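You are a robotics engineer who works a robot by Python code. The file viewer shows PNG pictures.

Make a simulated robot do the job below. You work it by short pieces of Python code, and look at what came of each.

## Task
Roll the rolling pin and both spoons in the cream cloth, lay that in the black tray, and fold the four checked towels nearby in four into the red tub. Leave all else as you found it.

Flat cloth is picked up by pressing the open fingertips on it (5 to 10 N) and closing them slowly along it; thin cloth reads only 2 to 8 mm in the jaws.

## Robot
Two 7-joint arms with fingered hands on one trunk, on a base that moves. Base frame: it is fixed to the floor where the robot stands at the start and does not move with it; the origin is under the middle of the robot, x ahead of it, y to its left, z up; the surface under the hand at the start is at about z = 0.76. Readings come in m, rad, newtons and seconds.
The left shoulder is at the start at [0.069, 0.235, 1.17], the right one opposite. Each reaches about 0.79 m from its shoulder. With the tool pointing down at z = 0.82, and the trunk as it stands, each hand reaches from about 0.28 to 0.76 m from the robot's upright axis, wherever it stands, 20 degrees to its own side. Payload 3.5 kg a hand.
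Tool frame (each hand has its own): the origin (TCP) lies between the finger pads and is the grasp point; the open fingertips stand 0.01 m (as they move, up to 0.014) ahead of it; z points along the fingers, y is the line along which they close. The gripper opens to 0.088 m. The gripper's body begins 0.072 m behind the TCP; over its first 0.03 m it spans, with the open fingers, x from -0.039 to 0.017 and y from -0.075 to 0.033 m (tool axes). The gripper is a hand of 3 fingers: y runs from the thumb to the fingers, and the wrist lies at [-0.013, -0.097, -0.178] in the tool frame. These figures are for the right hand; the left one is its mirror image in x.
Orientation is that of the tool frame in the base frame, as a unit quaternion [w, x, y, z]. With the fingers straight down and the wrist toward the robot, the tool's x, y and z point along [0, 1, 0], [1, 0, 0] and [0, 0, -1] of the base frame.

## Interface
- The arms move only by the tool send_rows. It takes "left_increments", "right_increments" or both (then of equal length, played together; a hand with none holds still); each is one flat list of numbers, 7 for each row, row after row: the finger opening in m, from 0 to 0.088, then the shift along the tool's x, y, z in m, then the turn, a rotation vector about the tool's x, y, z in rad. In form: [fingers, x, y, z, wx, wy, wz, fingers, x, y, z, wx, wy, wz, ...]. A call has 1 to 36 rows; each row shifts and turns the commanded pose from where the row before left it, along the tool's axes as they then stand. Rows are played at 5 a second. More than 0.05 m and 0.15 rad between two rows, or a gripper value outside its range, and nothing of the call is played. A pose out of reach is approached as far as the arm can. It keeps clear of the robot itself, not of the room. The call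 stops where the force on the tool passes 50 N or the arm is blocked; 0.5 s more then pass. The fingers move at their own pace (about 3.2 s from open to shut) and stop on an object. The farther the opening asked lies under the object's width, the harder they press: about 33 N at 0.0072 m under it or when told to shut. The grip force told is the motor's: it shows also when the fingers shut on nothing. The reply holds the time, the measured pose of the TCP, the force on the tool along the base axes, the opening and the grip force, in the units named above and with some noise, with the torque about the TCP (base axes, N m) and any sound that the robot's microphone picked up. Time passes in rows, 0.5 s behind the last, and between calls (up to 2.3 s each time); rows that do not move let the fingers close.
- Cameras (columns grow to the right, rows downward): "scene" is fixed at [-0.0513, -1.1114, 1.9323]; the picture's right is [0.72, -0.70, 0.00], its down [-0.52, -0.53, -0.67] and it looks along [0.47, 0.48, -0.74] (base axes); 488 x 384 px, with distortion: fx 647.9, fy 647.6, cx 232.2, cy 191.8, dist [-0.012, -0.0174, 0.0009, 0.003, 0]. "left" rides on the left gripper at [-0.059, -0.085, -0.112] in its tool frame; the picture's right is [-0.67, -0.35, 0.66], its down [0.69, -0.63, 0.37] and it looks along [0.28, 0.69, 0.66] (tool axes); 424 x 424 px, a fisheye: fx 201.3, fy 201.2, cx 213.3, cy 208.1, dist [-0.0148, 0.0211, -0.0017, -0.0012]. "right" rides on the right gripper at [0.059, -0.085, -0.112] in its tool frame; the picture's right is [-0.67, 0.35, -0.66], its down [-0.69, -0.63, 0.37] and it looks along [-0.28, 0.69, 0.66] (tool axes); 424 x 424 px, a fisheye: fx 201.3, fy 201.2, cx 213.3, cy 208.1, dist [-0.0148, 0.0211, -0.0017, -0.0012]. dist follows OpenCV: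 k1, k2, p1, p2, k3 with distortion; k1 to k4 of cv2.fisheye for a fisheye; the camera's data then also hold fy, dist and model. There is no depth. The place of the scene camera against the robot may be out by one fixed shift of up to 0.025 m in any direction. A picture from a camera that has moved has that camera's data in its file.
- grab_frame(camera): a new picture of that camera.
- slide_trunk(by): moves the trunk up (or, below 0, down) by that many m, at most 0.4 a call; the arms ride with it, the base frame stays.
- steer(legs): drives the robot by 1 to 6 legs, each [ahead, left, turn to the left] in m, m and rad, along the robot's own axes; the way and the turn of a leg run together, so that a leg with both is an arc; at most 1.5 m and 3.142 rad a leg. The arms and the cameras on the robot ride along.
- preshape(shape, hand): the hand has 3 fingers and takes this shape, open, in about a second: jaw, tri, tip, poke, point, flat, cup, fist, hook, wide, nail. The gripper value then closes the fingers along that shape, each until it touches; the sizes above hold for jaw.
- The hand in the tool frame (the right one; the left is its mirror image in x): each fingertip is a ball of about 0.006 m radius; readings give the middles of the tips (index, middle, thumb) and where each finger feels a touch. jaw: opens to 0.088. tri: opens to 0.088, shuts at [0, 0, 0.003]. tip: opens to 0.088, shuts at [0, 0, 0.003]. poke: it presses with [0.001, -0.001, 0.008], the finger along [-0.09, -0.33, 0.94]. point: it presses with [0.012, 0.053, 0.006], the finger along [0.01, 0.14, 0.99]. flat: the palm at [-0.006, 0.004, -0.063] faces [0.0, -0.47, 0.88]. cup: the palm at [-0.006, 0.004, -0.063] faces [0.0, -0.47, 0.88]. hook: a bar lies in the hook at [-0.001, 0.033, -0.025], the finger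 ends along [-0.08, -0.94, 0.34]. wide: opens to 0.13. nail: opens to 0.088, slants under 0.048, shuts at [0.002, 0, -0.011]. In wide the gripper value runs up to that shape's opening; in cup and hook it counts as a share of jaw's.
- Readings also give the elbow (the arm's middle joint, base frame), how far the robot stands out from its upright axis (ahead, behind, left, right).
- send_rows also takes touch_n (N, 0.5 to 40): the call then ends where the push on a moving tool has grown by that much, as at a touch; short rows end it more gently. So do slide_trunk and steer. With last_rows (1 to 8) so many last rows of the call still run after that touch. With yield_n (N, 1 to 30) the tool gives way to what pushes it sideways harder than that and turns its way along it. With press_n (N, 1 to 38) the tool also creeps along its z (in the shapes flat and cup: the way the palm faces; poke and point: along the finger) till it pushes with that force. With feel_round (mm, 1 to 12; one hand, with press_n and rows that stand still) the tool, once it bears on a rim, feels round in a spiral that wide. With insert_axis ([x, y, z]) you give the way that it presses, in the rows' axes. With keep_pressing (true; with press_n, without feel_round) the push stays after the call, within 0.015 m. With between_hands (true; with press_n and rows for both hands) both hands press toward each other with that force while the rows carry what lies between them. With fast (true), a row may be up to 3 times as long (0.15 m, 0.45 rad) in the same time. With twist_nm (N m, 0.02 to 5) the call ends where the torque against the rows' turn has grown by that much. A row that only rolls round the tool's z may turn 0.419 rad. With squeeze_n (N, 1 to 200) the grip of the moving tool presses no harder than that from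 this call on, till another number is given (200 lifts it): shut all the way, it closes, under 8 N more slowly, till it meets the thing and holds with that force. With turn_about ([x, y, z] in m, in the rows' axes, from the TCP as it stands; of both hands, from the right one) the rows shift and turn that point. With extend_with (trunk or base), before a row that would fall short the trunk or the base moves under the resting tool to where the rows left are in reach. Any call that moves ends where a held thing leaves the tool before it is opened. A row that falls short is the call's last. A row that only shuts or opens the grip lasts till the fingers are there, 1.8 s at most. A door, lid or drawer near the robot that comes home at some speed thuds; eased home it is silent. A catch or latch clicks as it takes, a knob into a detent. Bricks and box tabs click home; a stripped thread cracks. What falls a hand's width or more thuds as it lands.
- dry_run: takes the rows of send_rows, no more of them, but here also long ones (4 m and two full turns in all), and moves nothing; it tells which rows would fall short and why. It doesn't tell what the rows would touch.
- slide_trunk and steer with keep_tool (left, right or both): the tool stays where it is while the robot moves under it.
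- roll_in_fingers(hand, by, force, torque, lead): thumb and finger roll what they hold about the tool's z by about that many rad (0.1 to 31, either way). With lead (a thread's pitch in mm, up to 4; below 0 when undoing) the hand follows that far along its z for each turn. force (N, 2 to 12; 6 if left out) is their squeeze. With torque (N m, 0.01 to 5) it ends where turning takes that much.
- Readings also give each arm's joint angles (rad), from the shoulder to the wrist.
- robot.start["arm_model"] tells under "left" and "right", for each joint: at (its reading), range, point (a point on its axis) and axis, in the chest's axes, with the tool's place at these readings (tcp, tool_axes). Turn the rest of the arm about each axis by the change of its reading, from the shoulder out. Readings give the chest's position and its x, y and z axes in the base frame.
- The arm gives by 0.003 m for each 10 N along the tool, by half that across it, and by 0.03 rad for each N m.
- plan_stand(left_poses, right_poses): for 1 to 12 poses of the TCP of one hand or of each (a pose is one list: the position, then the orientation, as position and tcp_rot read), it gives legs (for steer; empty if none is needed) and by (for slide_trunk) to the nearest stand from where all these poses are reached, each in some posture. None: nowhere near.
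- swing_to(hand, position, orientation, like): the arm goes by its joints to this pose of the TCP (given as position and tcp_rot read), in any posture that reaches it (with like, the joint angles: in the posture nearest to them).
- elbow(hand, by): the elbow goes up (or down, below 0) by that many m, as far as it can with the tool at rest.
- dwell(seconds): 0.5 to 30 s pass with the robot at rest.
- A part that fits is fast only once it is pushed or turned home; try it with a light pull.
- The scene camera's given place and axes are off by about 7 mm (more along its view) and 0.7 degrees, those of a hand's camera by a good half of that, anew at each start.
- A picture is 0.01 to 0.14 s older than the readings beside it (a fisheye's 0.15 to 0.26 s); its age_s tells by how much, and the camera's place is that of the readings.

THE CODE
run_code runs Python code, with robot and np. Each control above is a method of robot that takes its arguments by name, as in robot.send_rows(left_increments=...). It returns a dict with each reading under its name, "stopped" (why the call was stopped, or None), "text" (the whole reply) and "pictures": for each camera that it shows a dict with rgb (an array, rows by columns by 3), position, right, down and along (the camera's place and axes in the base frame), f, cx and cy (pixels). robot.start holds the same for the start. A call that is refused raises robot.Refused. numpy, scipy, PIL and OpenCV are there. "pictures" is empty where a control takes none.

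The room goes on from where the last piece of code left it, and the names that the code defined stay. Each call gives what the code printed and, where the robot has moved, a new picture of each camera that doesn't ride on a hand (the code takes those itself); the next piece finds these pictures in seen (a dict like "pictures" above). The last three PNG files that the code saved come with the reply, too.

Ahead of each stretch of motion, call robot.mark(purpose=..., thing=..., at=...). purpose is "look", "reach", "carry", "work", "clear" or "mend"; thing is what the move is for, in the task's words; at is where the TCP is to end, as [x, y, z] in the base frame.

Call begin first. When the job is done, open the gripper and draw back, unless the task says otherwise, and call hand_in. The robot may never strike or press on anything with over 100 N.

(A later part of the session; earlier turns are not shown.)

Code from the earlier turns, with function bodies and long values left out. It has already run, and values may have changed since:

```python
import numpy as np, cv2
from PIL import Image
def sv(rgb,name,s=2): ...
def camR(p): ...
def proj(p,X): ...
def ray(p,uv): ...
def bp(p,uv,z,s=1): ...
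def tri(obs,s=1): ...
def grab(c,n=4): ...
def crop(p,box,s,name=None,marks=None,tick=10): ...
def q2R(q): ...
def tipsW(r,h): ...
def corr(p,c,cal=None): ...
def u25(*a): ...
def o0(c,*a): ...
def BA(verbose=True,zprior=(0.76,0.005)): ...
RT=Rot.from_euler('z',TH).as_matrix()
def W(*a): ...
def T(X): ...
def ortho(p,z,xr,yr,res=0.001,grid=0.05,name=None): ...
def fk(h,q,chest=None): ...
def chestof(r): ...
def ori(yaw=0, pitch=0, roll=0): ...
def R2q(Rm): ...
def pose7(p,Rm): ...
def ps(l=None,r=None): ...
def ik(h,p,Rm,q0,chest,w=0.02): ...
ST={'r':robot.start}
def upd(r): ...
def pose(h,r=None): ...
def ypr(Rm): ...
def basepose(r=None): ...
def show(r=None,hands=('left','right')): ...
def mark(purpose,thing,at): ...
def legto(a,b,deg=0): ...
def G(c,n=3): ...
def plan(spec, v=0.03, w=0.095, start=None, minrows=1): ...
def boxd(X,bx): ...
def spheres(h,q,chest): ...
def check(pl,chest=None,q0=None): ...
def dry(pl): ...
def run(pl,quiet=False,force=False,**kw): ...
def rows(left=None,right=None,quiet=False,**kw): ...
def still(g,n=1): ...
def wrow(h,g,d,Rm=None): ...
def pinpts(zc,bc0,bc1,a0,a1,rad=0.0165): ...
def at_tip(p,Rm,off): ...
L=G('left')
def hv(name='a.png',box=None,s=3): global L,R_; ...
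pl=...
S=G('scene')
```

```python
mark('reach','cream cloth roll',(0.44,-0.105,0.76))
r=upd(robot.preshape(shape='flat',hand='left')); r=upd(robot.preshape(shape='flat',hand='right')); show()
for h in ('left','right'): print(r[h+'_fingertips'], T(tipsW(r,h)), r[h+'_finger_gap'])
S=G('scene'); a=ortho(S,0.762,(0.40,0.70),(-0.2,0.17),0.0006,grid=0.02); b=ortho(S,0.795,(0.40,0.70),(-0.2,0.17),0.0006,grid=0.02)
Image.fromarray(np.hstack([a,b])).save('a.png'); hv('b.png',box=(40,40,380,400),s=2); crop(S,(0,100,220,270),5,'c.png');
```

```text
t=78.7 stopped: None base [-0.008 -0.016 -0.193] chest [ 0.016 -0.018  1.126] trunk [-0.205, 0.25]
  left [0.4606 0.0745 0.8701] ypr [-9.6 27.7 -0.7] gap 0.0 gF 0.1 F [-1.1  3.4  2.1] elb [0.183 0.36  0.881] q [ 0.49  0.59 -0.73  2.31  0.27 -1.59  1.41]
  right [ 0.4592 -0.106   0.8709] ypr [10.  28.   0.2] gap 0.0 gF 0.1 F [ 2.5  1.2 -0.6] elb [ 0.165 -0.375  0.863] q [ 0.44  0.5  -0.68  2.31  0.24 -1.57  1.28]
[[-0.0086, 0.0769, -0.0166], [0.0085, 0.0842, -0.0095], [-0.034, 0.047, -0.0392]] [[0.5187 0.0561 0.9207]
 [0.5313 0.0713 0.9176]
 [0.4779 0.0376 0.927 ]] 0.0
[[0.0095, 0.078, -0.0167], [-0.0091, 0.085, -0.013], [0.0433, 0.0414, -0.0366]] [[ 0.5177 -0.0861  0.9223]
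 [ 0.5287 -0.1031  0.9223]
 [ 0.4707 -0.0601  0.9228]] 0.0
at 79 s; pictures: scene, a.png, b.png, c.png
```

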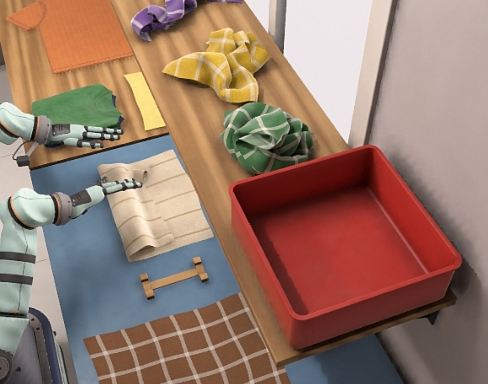

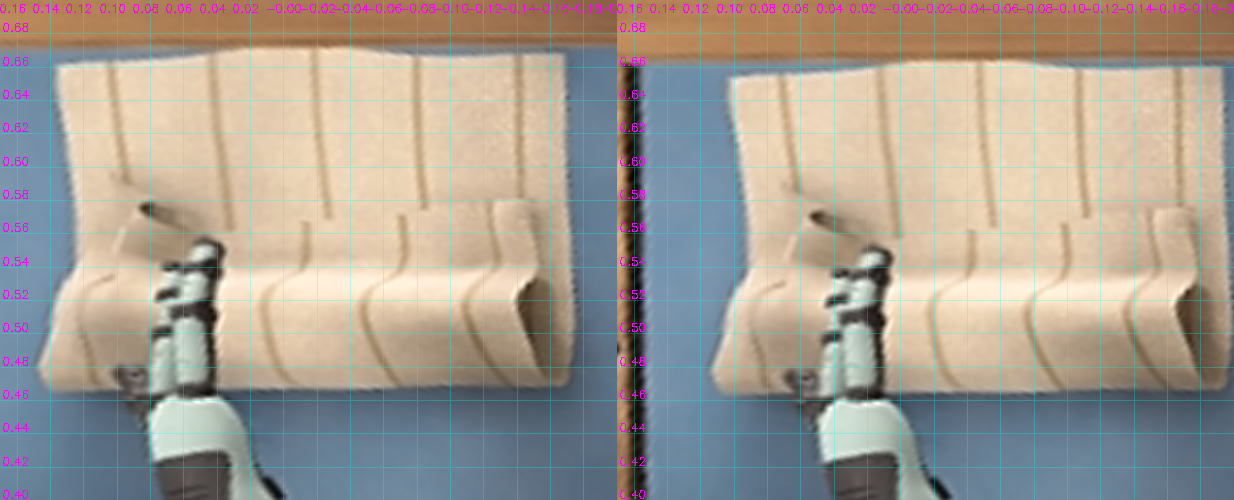

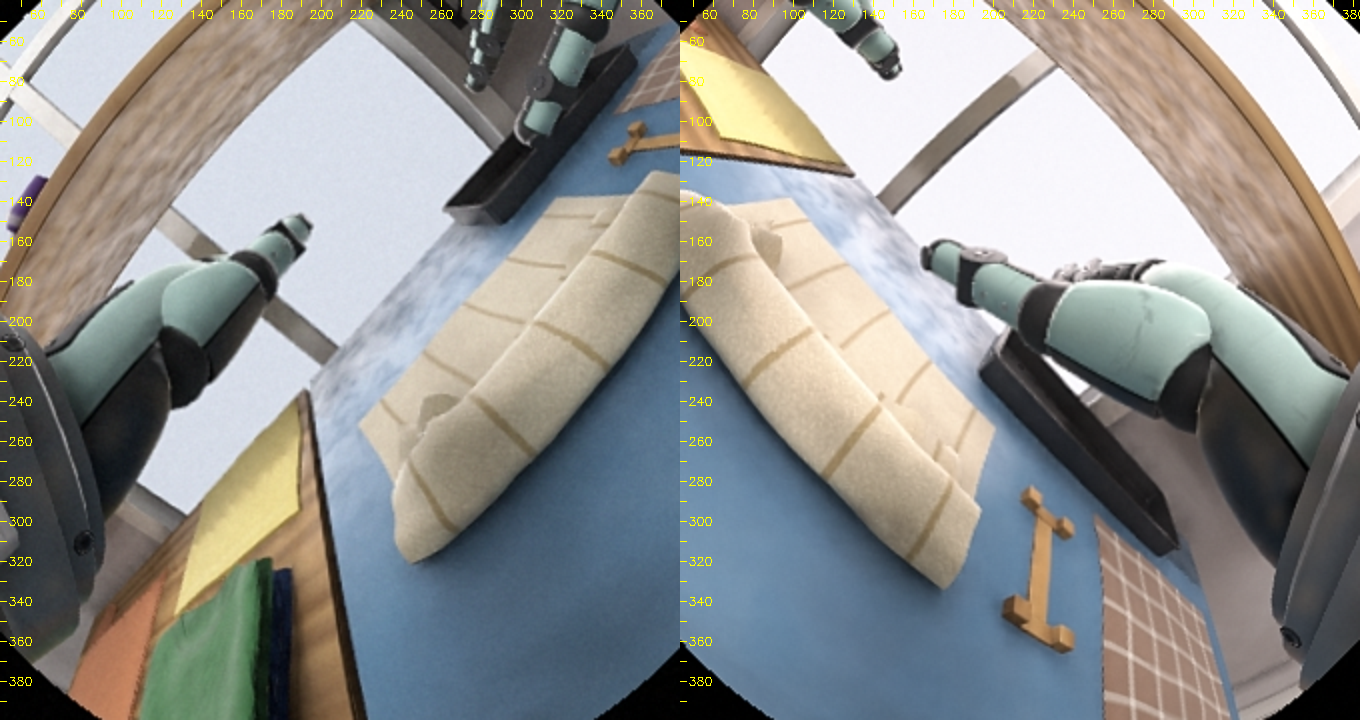

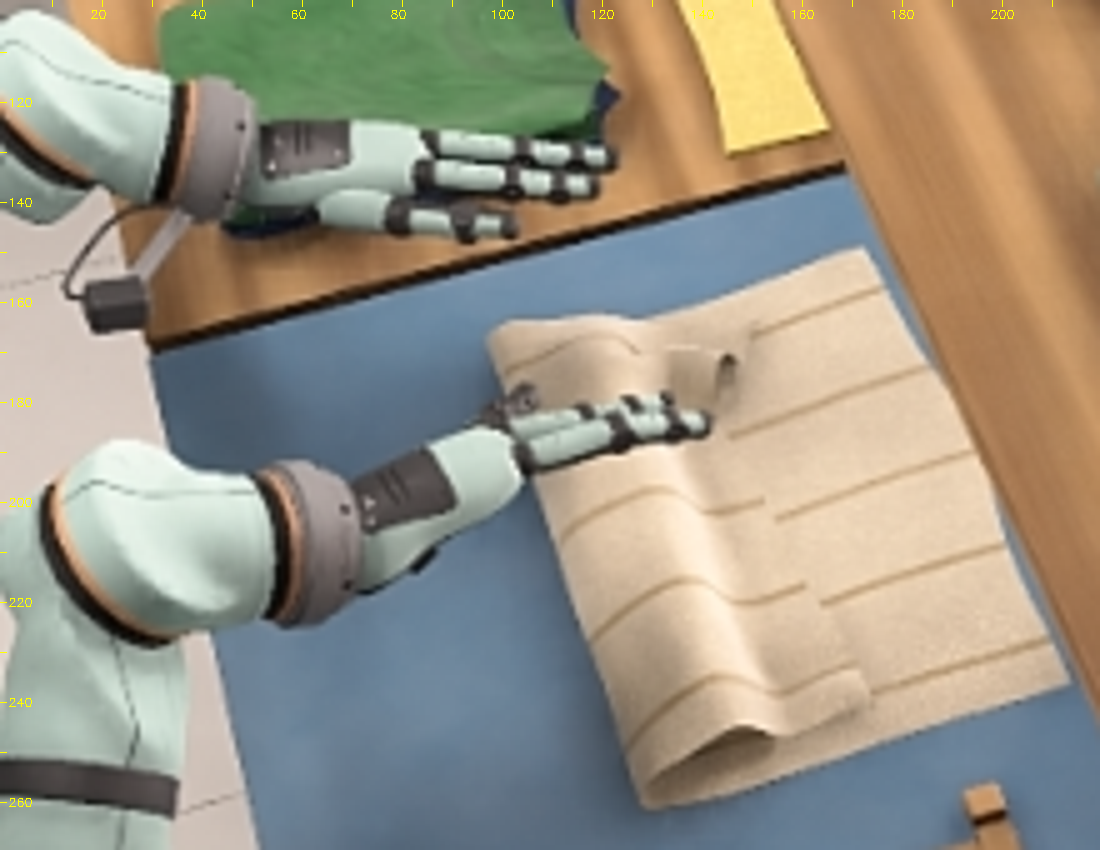

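```python
FL,FR=ori(-9,31),ori(9,31)
pl=plan({'left':[((0.462,0.075,0.758),FL,0.088)],'right':[((0.462,-0.105,0.758),FR,0.088)]},v=0.022)
print(dry(pl)); check(pl)
pl2=plan({'left':[((0.462,0.075,0.75),FL,0.088),((0.63,0.075,0.75),FL,0.088),((0.72,0.075,0.755),FL,0.088)],'right':[((0.462,-0.105,0.75),FR,0.088),((0.63,-0.105,0.75),FR,0.088),((0.72,-0.105,0.755),FR,0.088)]},v=0.022)
print(dry(pl2)); check(pl2)
for h in pl2:
    q=np.array(ST['r'][h+'_joint angles'])
    for k in range(0,len(pl2[h]['P']),3):
        q,ep,er=ik(h,W(pl2[h]['P'][k]),RT@pl2[h]['R'][k],q,chestof(ST['r'])); pts=fk(h,q,chestof(ST['r']))[2]; print(h,k,np.round(pl2[h]['P'][k],3),np.round(T(pts[3]),3),np.round(T(pts[5]),3),round(ep,4))
```

```text
every row is in reach
left rows 6 ikerr 0.0000 q [ 0.4   0.6  -0.93  2.01 -0.22 -1.22  1.59] {'table': (0.029, 'wrist', 6)}
right rows 6 ikerr 0.0000 q [ 0.34  0.53 -0.85  2.   -0.24 -1.15  1.47] {'table': (0.029, 'wrist', 6)}
every row is in reach
left rows 18 ikerr 0.0000 q [ 1.05  0.35 -0.95  0.85 -0.17 -0.53  1.55] {'table': (0.021, 'wrist', 12), 'shirts': (0.021, 'fore', 12)}
right rows 18 ikerr 0.0000 q [ 1.02  0.31 -0.86  0.83 -0.19 -0.5   1.45] {'table': (0.021, 'wrist', 12)}
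left 0 [0.461 0.074 0.87 ] [0.184 0.361 0.88 ] [0.297 0.117 0.982] 0.0
left 3 [0.461 0.075 0.8  ] [0.162 0.369 0.875] [0.293 0.116 0.907] 0.0
left 6 [0.462 0.075 0.75 ] [0.152 0.365 0.869] [0.292 0.115 0.853] 0.0
left 9 [0.507 0.075 0.75 ] [0.183 0.357 0.877] [0.337 0.115 0.852] 0.0
left 12 [0.588 0.075 0.75 ] [0.237 0.334 0.898] [0.417 0.115 0.852] 0.0
left 15 [0.661 0.075 0.751] [0.282 0.3   0.924] [0.491 0.115 0.853] 0.0
left 18 [0.72  0.075 0.755] [0.317 0.254 0.952] [0.549 0.115 0.858] 0.0
right 0 [ 0.459 -0.106  0.871] [ 0.165 -0.376  0.865] [ 0.295 -0.148  0.982] 0.0
right 3 [ 0.46  -0.105  0.8  ] [ 0.142 -0.387  0.862] [ 0.292 -0.146  0.907] 0.0
right 6 [ 0.463 -0.105  0.75 ] [ 0.132 -0.383  0.857] [ 0.292 -0.145  0.853] 0.0
right 9 [ 0.508 -0.105  0.75 ] [ 0.166 -0.375  0.864] [ 0.337 -0.145  0.853] 0.0
right 12 [ 0.588 -0.105  0.75 ] [ 0.223 -0.354  0.885] [ 0.418 -0.145  0.853] 0.0
right 15 [ 0.661 -0.105  0.751] [ 0.273 -0.322  0.913] [ 0.491 -0.145  0.854] 0.0
right 18 [ 0.72  -0.105  0.755] [ 0.311 -0.278  0.945] [ 0.55  -0.145  0.858] 0.0
at 79 s; pictures: scene
```

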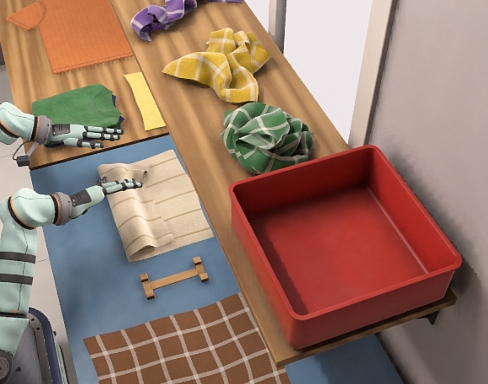

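```python
r=run(pl)
r=rows(left=still(0.088,6),right=still(0.088,6),press_n=7)
for h in ('left','right'): print(r[h+'_fingertips'], T(tipsW(r,h)))
S=G('scene'); hv('b.png',box=(40,40,380,400),s=2); crop(S,(20,130,240,300),5,'c.png');
```

```text
t=80.5 stopped: None base [-0.008 -0.016 -0.193] chest [ 0.016 -0.018  1.126] trunk [-0.205, 0.25]
  left [0.4619 0.076  0.7579] ypr [-9.5 30.9  0.5] gap 0.0 gF 0.0 F [-1.1  2.   0.7] elb [0.151 0.366 0.871] q [ 0.39  0.61 -0.92  2.02 -0.22 -1.22  1.58]
  right [ 0.4617 -0.1046  0.7572] ypr [ 9.1 30.9 -0.2] gap 0.0 gF 0.0 F [0.7 2.1 0.7] elb [ 0.13  -0.383  0.855] q [ 0.33  0.52 -0.84  2.   -0.24 -1.16  1.46]
  > left joints allow a turn about the tool's z of: [3.84, -1.047]
  > right joints allow a turn about the tool's z of: [1.047, -3.665]
t=82.2 stopped: None base [-0.008 -0.016 -0.193] chest [ 0.016 -0.018  1.126] trunk [-0.205, 0.25]
  left [0.4625 0.0759 0.7455] ypr [-9.5 30.9  0.5] gap 0.0 gF 0.1 F [-1.3  1.8  0. ] elb [0.148 0.364 0.869] q [ 0.39  0.6  -0.94  1.98 -0.26 -1.18  1.6 ]
  right [ 0.4627 -0.1049  0.7435] ypr [ 8.8 31.2  0.3] gap 0.0 gF 0.0 F [0.3 0.9 2.3] elb [ 0.127 -0.381  0.853] q [ 0.32  0.52 -0.85  1.96 -0.3  -1.1   1.48]
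  > left_mean force: [-0.22, 2.1, 0.27]
  > right_mean force: [1.14, 1.31, 0.21]
  > left joints allow a turn about the tool's z of: [3.84, -1.047]
  > right joints allow a turn about the tool's z of: [1.047, -3.84]
[[-0.0093, 0.0777, -0.0181], [0.0085, 0.0858, -0.0132], [-0.0333, 0.0473, -0.039]] [[0.5176 0.0571 0.8009]
 [0.5298 0.0732 0.801 ]
 [0.4774 0.0393 0.803 ]]
[[0.0105, 0.078, -0.0172], [-0.009, 0.089, -0.0177], [0.0335, 0.048, -0.0399]] [[ 0.5182 -0.0858  0.7986]
 [ 0.5303 -0.1036  0.8047]
 [ 0.4776 -0.0689  0.8026]]
at 82 s; pictures: scene, b.png, c.png
```

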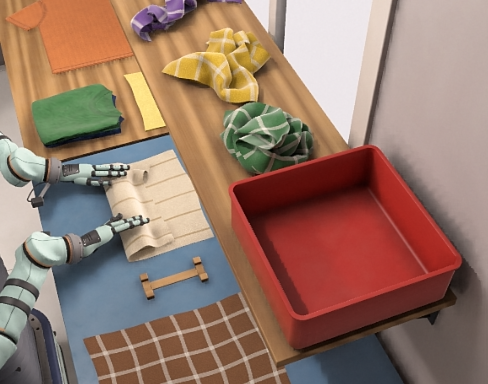

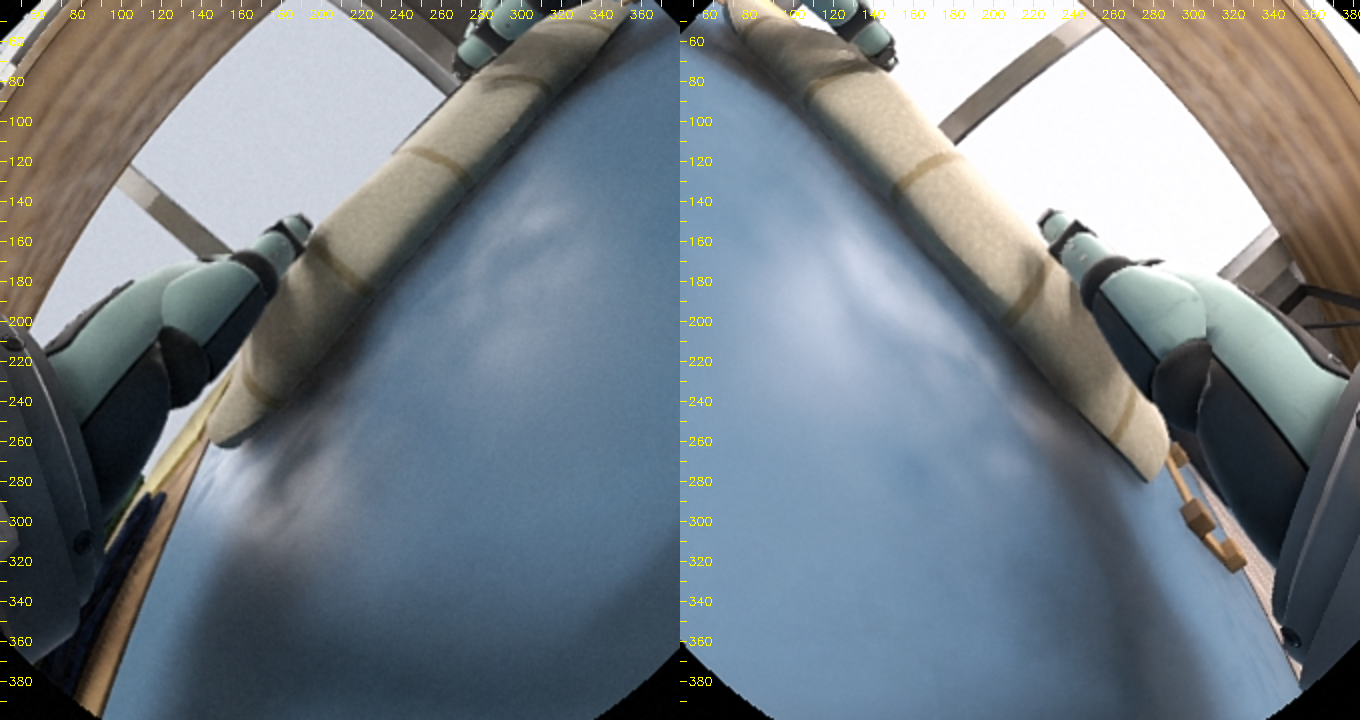

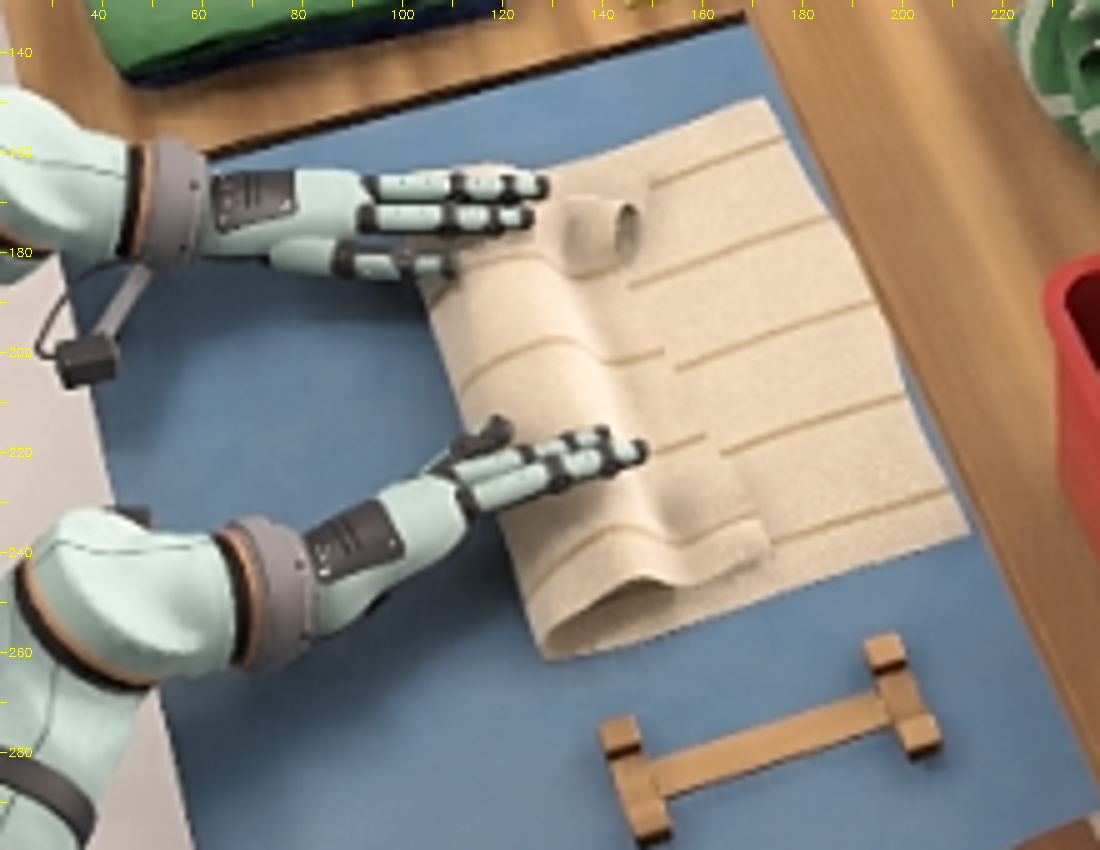

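```python
mark('work','cream cloth roll',(0.62,-0.105,0.745))
def stroke(d,n,pre=0,**kw):
    return rows(left=still(0.088,pre)+[wrow('left',0.088,(d/n,0,0))]*n,right=still(0.088,pre)+[wrow('right',0.088,(d/n,0,0))]*n,**kw)
r=stroke(0.06,7,pre=3,press_n=6)
for h in ('left','right'): print(T(tipsW(r,h)))
S=G('scene'); hv('b.png',box=(40,40,380,400),s=2); crop(S,(20,130,240,300),5,'c.png');
```

```text
t=84.7 stopped: None base [-0.008 -0.016 -0.193] chest [ 0.016 -0.018  1.126] trunk [-0.205, 0.25]
  left [0.523  0.0759 0.7365] ypr [-9.  31.1  0.4] gap 0.0807 gF 0.0 F [ 0.2  1.8 -0.5] elb [0.185 0.347 0.875] q [ 0.51  0.55 -0.9   1.77 -0.23 -1.06  1.58]
  right [ 0.5227 -0.1039  0.7383] ypr [ 8.8 31.5  0.7] gap 0.0 gF 0.0 F [-2.7  0.7  4.6] elb [ 0.167 -0.367  0.86 ] q [ 0.45  0.48 -0.81  1.76 -0.25 -0.99  1.46]
  > right_touch: [-, -, [0.032, 0.0453, -0.036]]
  > left joints allow a turn about the tool's z of: [5.411, -1.047]
  > right joints allow a turn about the tool's z of: [0.873, -5.411]
[[0.5797 0.0569 0.7959]
 [0.5912 0.0741 0.7962]
 [0.5377 0.0374 0.7934]]
[[ 0.5785 -0.0848  0.7988]
 [ 0.5901 -0.1028  0.7998]
 [ 0.5374 -0.0699  0.7983]]
at 85 s; pictures: scene, b.png, c.png
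```

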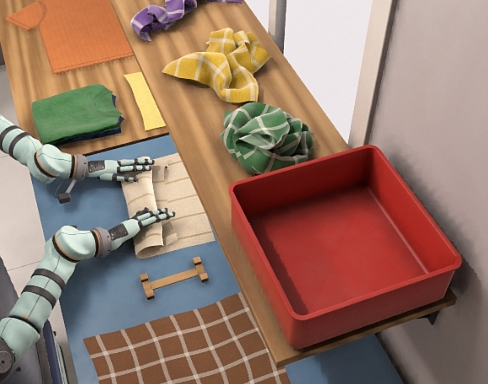

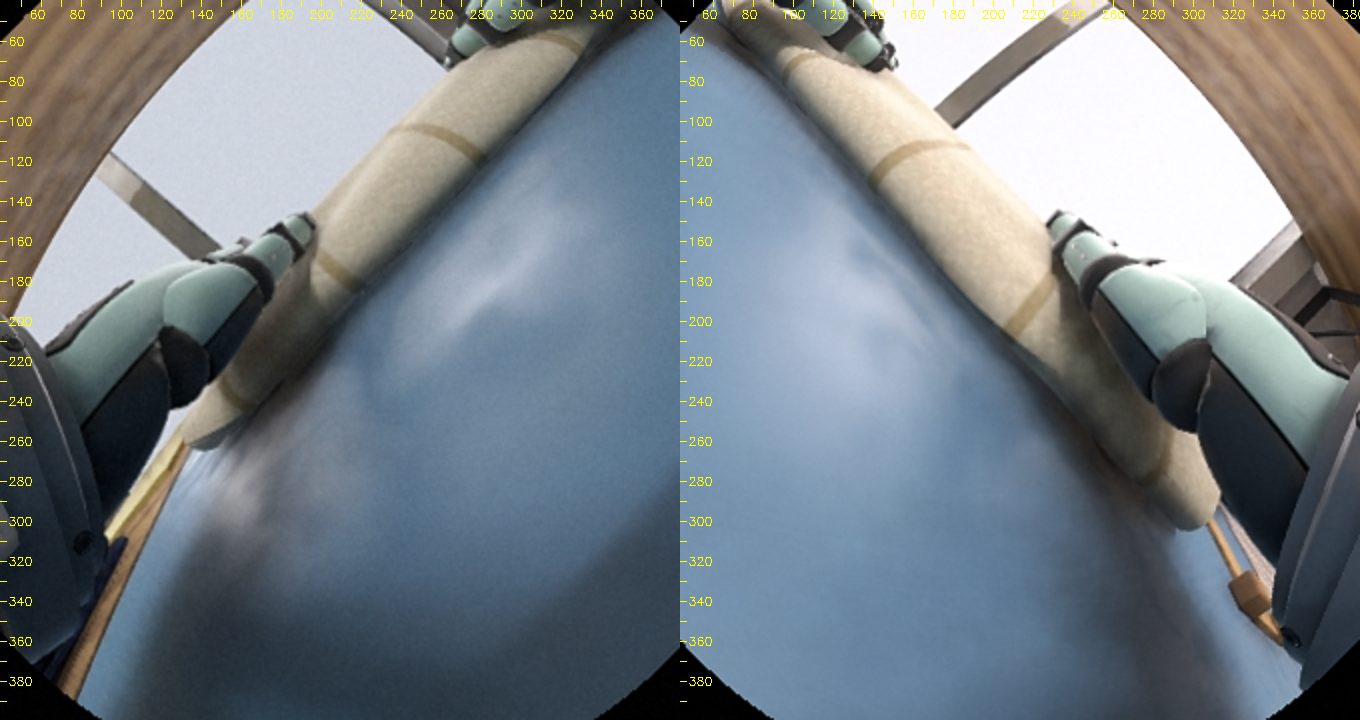

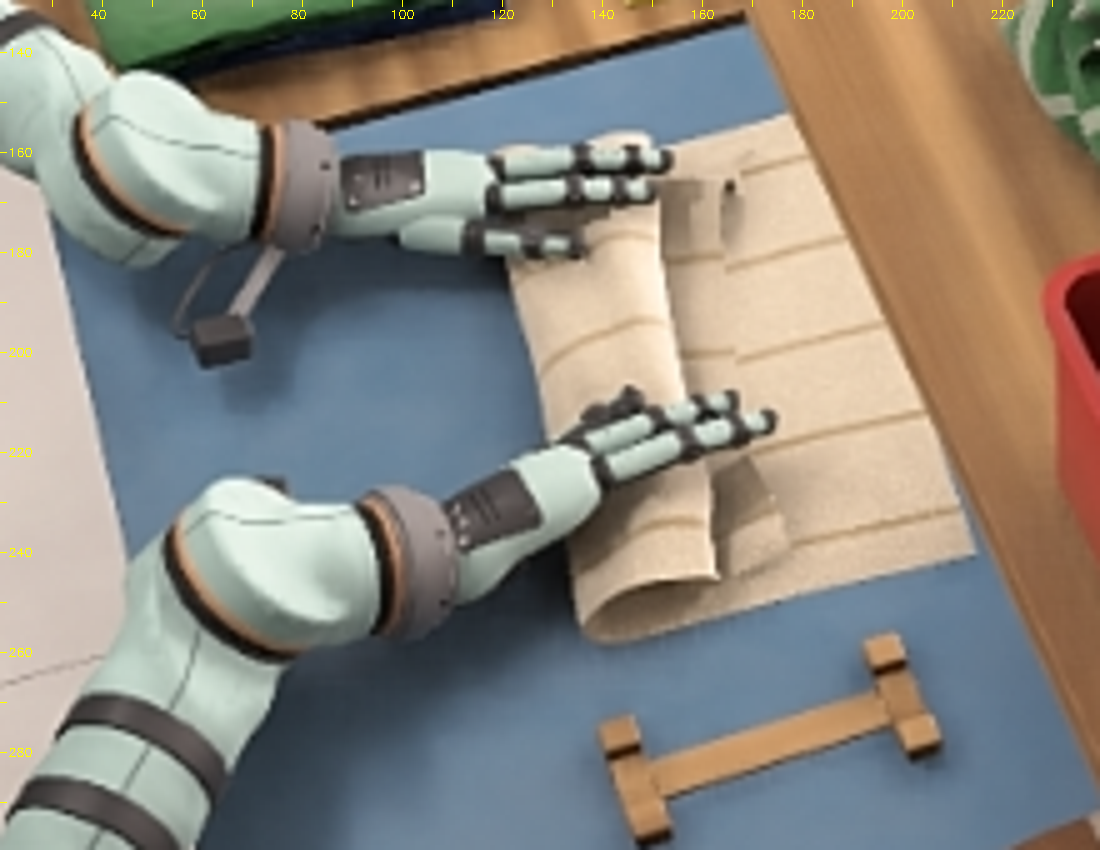

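```python
a=ortho(S,0.762,(0.42,0.72),(-0.2,0.17),0.0006,grid=0.02); b=ortho(S,0.795,(0.42,0.72),(-0.2,0.17),0.0006,grid=0.02)
Image.fromarray(np.hstack([a,b])).save('a.png'); print(r['text'])
```

```text
clock: 84.7
left_position: [0.5084, -0.1443, 0.7365]
left_tcp_rot: [0.234, 0.847, 0.46, 0.131]
left_ft_force: [0.9, 1.6, -0.5]
left_ft_torque: [-0.15, 0.01, -0.07]
left_finger_gap: 0.0807
left_grip_force: 0.0
left_shape: flat
left_fingertips: [[-0.0097, 0.0812, -0.0205], [0.0091, 0.0887, -0.0161], [-0.0354, 0.047, -0.0384]]
left_joint angles: [0.51, 0.553, -0.897, 1.773, -0.227, -1.056, 1.578]
left_elbow: [0.311, 0.241, 0.875]
right_position: [0.4347, -0.3083, 0.7383]
right_tcp_rot: [0.212, 0.764, 0.585, 0.169]
right_ft_force: [-2.2, 1.8, 4.6]
right_ft_torque: [-0.29, -0.16, -0.06]
right_finger_gap: 0.0
right_grip_force: 0.0
right_shape: flat
right_fingertips: [[0.0106, 0.0811, -0.0212], [-0.009, 0.089, -0.0177], [0.0319, 0.0482, -0.0405]]
right_touch: [-, -, [0.032, 0.0453, -0.036]]
right_joint angles: [0.452, 0.478, -0.81, 1.765, -0.251, -0.991, 1.461]
right_elbow: [0.003, -0.403, 0.86]
left joints allow a turn about the tool's z of: [5.411, -1.047]
right joints allow a turn about the tool's z of: [0.873, -5.411]
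trunk travel left (down, up): [-0.205, 0.25]
robot x, y, heading: [-0.0137, -0.0113, -0.424]
stands out: [0.61, 0.25, 0.44, 0.42]
chest position: [0.007, -0.0224, 1.1264]
chest axes: [[0.8989, -0.4051, -0.1672], [0.4109, 0.9117, 0.0], [0.1524, -0.0687, 0.9859]]
at 85 s; pictures: a.png
```

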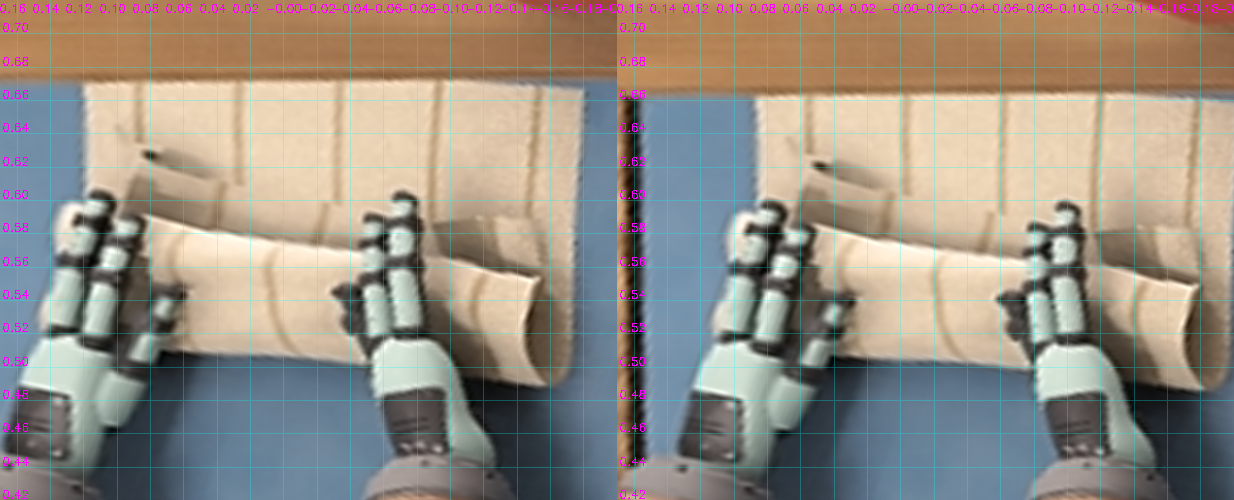

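```python
p0,_=pose('left')
pl=plan({'left':[(p0+[-0.02,0.03,0.075],ori(-12,22,0),0.088)]},v=0.025)
r=run(pl,quiet=True)
r=rows(right=[wrow('right',0.088,(0.0085,-0.001,0))]*7,press_n=6)
print(T(tipsW(r,'right')))
S=G('scene'); hv('b.png',box=(40,40,380,400),s=2); crop(S,(20,130,240,300),5,'c.png');
a=ortho(S,0.762,(0.42,0.72),(-0.2,0.17),0.0006,grid=0.02); b=ortho(L,0.762,(0.42,0.78),(-0.2,0.17),0.0006,grid=0.02)[100:]
Image.fromarray(np.hstack([a,b])).save('a.png');
```

```text
t=88.7 stopped: None base [-0.008 -0.016 -0.193] chest [ 0.015 -0.017  1.127] trunk [-0.204, 0.25]
  right [ 0.5813 -0.1111  0.7443] ypr [ 8.7 31.1  1. ] gap 0.0 gF 0.0 F [-0.8  0.1  8.6] elb [ 0.209 -0.357  0.877] q [ 0.59  0.47 -0.78  1.58 -0.17 -0.88  1.42]
  > right_touch: [-, -, [0.0278, 0.0153, -0.0492]]
  > right joints allow a turn about the tool's z of: [1.047, -5.411]
[[ 0.6375 -0.0921  0.8045]
 [ 0.6492 -0.1101  0.8053]
 [ 0.5952 -0.0761  0.8007]]
at 89 s; pictures: scene, b.png, c.png, a.png
```

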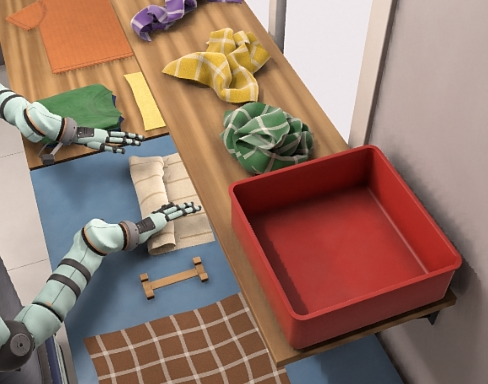

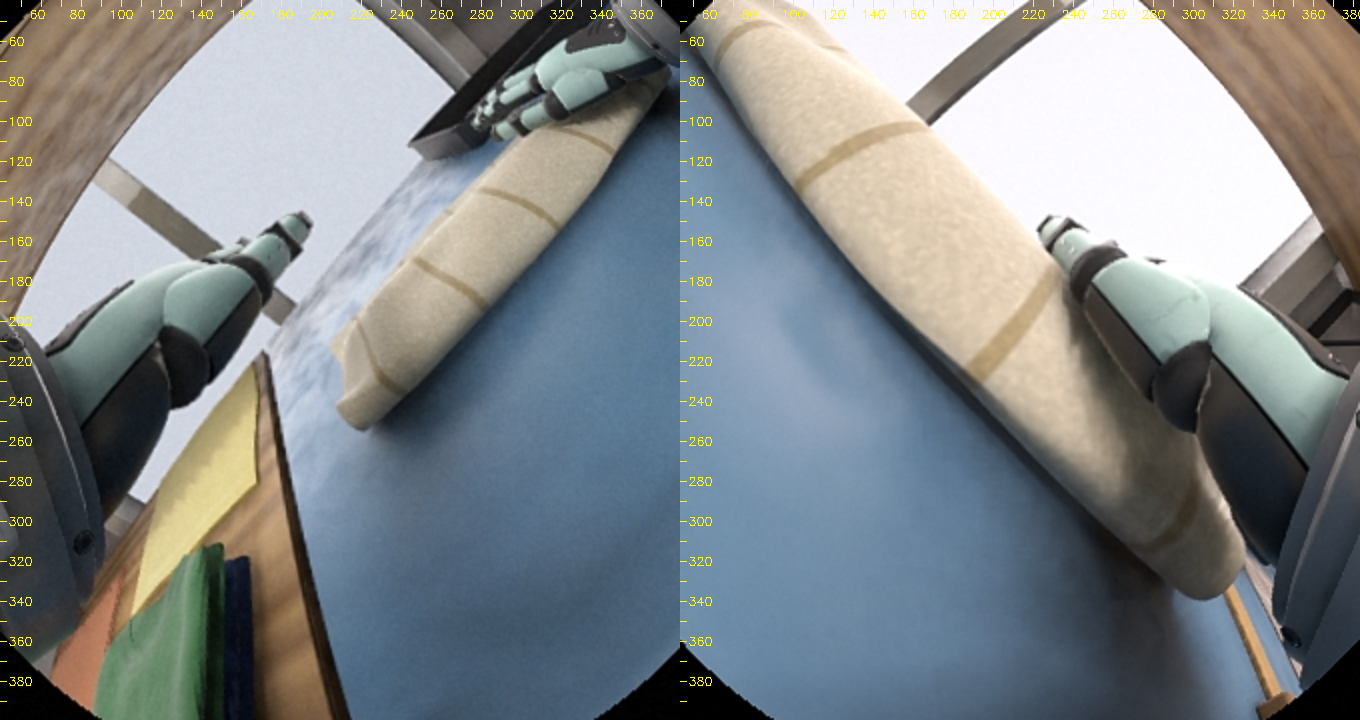

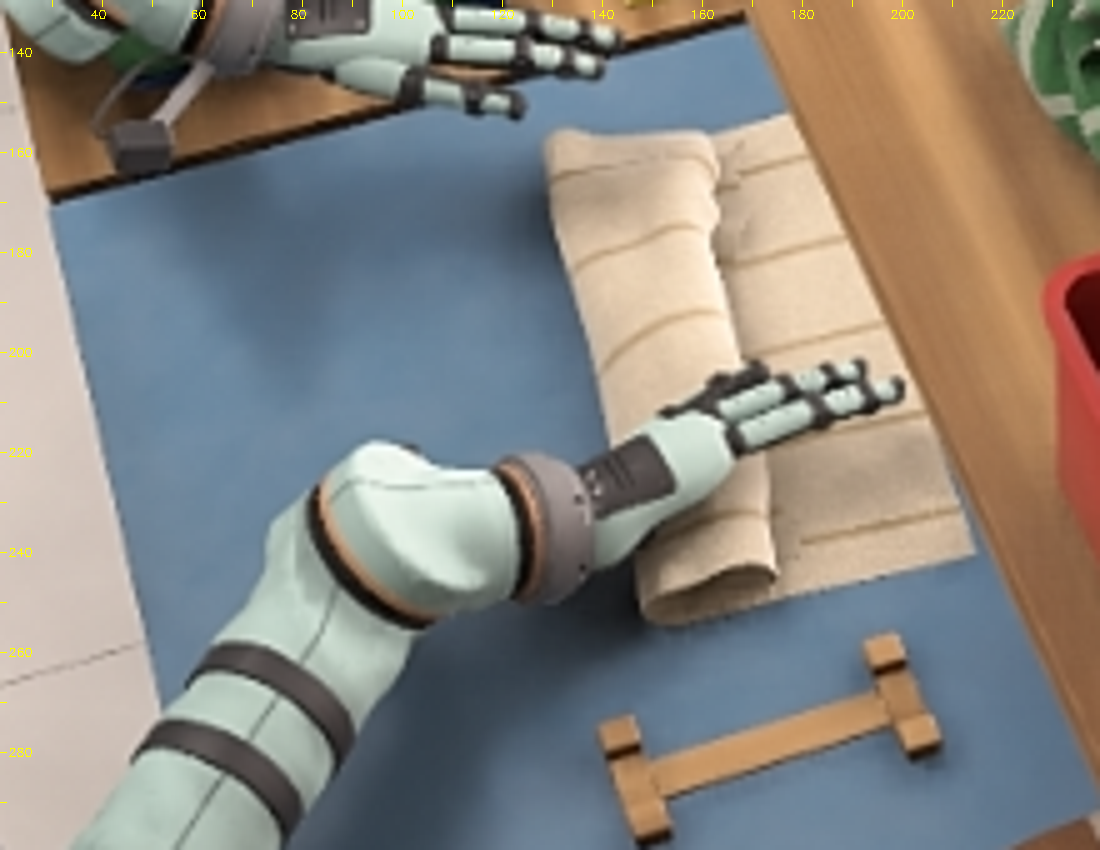

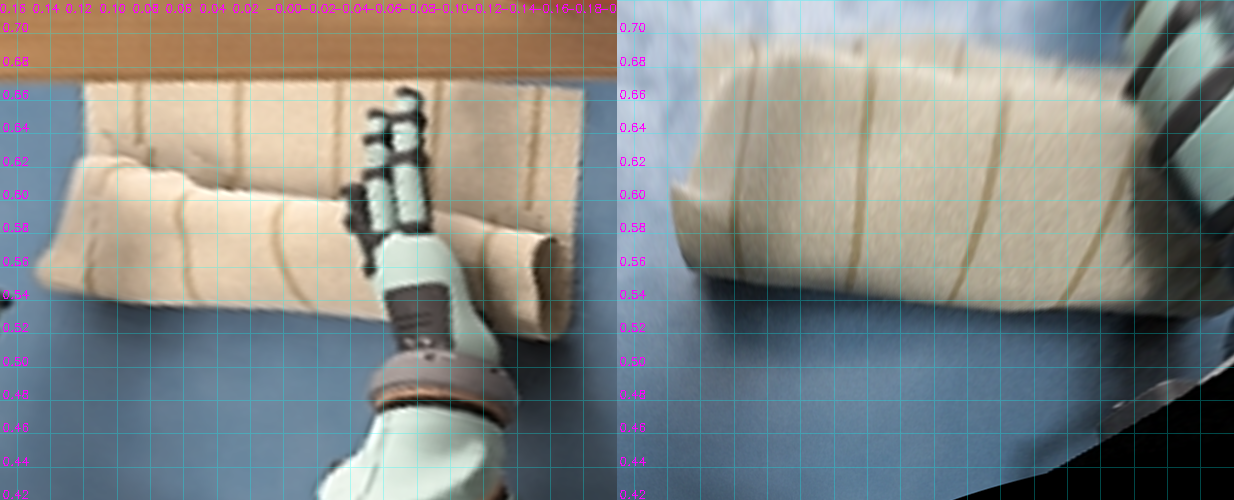

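```python
FR=ori(0,31)
p0,_=pose('right')
pl=plan({'right':[(p0+[-0.005,0.003,0.02],None,0.088,1.5),((0.545,-0.08,0.766),FR,0.088),((0.538,-0.072,0.750),FR,0.088,1.5)]},v=0.025)
print(dry(pl)); check(pl)
r=run(pl,quiet=True)
r=rows(right=still(0.088,4)+[wrow('right',0.088,(0.0092,-0.0012,0))]*12,press_n=6)
print(T(tipsW(r,'right')))
S=G('scene'); hv('b.png',box=(40,40,380,400),s=2); crop(S,(20,130,240,300),5,'c.png');
a=ortho(S,0.762,(0.48,0.78),(-0.22,0.15),0.0006,grid=0.02); b=ortho(L,0.762,(0.48,0.78),(-0.22,0.15),0.0006,grid=0.02)
Image.fromarray(np.hstack([a,b])).save('a.png');
```

```text
every row is in reach
right rows 5 ikerr 0.0000 q [ 0.49  0.27 -0.76  1.66 -0.3  -1.19  1.49] {'table': (0.015, 'wrist', 0)}
t=95.8 stopped: None base [-0.008 -0.016 -0.193] chest [ 0.016 -0.017  1.127] trunk [-0.205, 0.25]
  right [ 0.6511 -0.0875  0.7459] ypr [ 0.1 31.2 -0.8] gap 0.0 gF 0.0 F [-0.9  2.   2.1] elb [ 0.253 -0.28   0.888] q [ 0.77  0.24 -0.7   1.21 -0.28 -0.93  1.48]
  > right joints allow a turn about the tool's z of: [1.396, -2.269]
[[ 0.7095 -0.0765  0.8059]
 [ 0.718  -0.0961  0.8072]
 [ 0.6715 -0.0524  0.8048]]
at 96 s; pictures: scene, b.png, c.png, a.png
```

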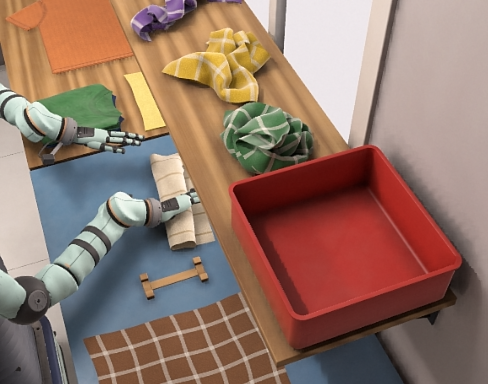

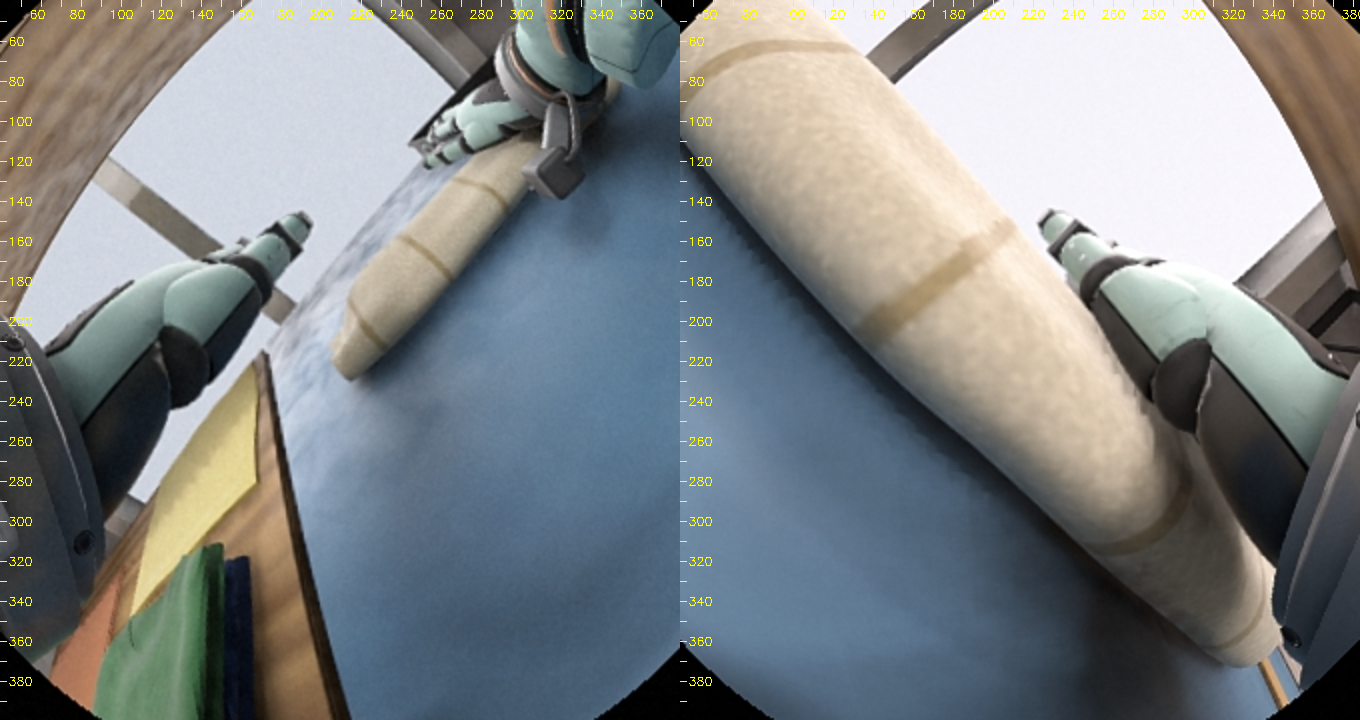

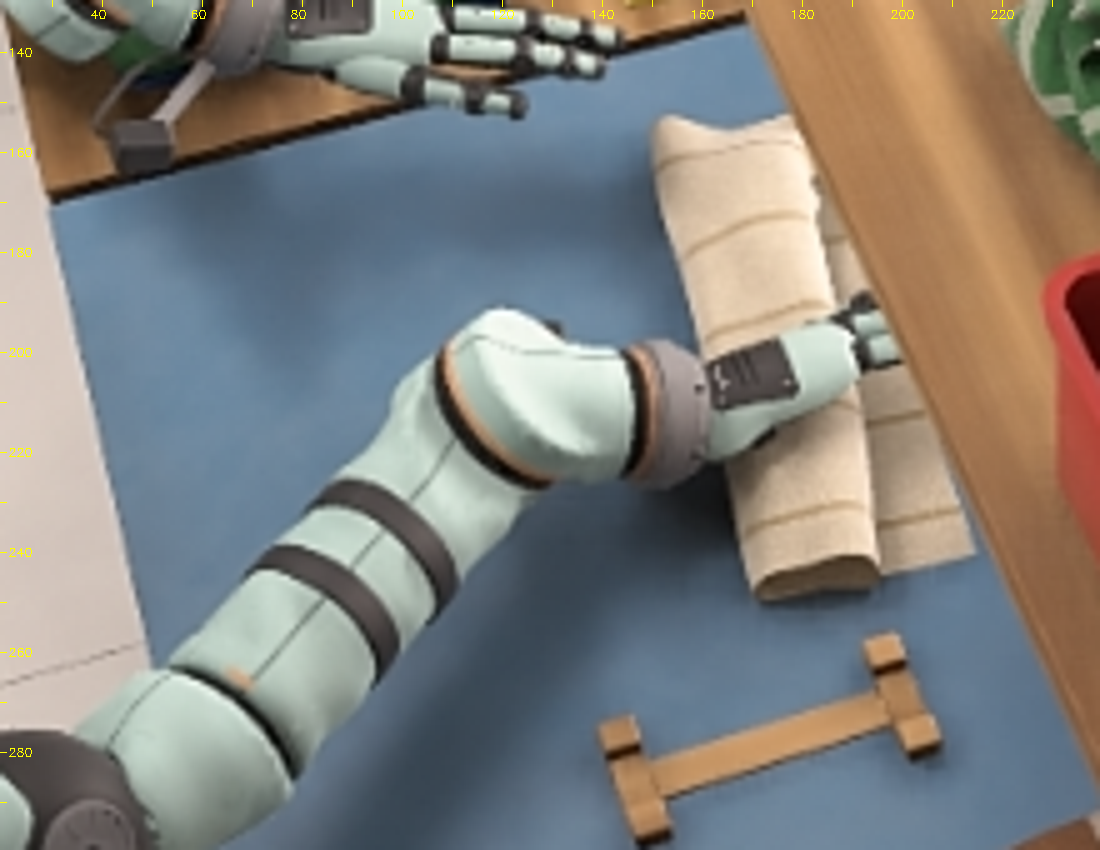

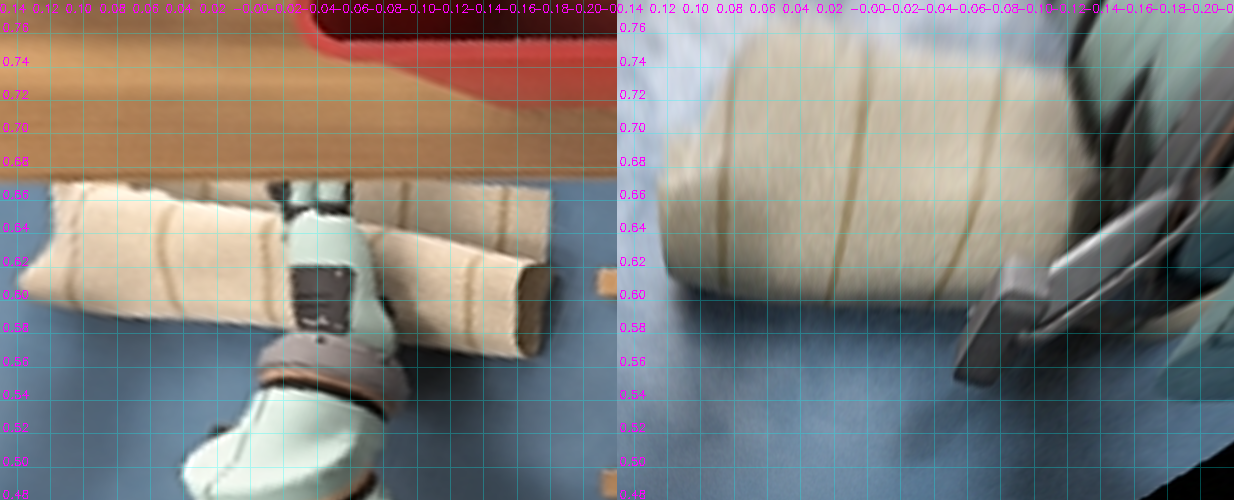

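```python
FR=ori(-3,31)
p0,_=pose('right')
pl=plan({'right':[(p0+[-0.005,0.003,0.02],None,0.088,1.5),((0.592,-0.072,0.768),FR,0.088),((0.582,-0.066,0.751),FR,0.088,1.5)]},v=0.025)
print(dry(pl)); check(pl)
mark('work','cream cloth roll',(0.725,-0.085,0.747))
r=run(pl,quiet=True)
r=rows(right=still(0.088,4)+[wrow('right',0.088,(0.0096,-0.0013,0))]*15,press_n=6)
print(T(tipsW(r,'right')))
S=G('scene'); hv('b.png',box=(40,40,380,400),s=2); crop(S,(20,130,240,300),5,'c.png');
a=ortho(S,0.762,(0.48,0.78),(-0.22,0.15),0.0006,grid=0.02); b=ortho(L,0.762,(0.48,0.78),(-0.22,0.15),0.0006,grid=0.02)
Image.fromarray(np.hstack([a,b])).save('a.png');
```

```text
every row is in reach
right rows 6 ikerr 0.0000 q [ 0.59  0.19 -0.7   1.47 -0.32 -1.15  1.5 ] {'table': (0.016, 'cam', 0)}
t=101.8 stopped: None base [-0.008 -0.016 -0.193] chest [ 0.016 -0.017  1.127] trunk [-0.205, 0.249]
  right [ 0.726  -0.0853  0.7456] ypr [-2.8 31.  -0.1] gap 0.0 gF 0.1 F [0.4 0.8 6. ] elb [ 0.309 -0.215  0.947] q [ 1.06  0.09 -0.67  0.61 -0.45 -0.67  1.63]
  > right joints allow a turn about the tool's z of: [0.349, -1.047]
[[ 0.7851 -0.0775  0.8055]
 [ 0.7927 -0.0975  0.8066]
 [ 0.7481 -0.0517  0.8047]]
at 102 s; pictures: scene, b.png, c.png, a.png
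```

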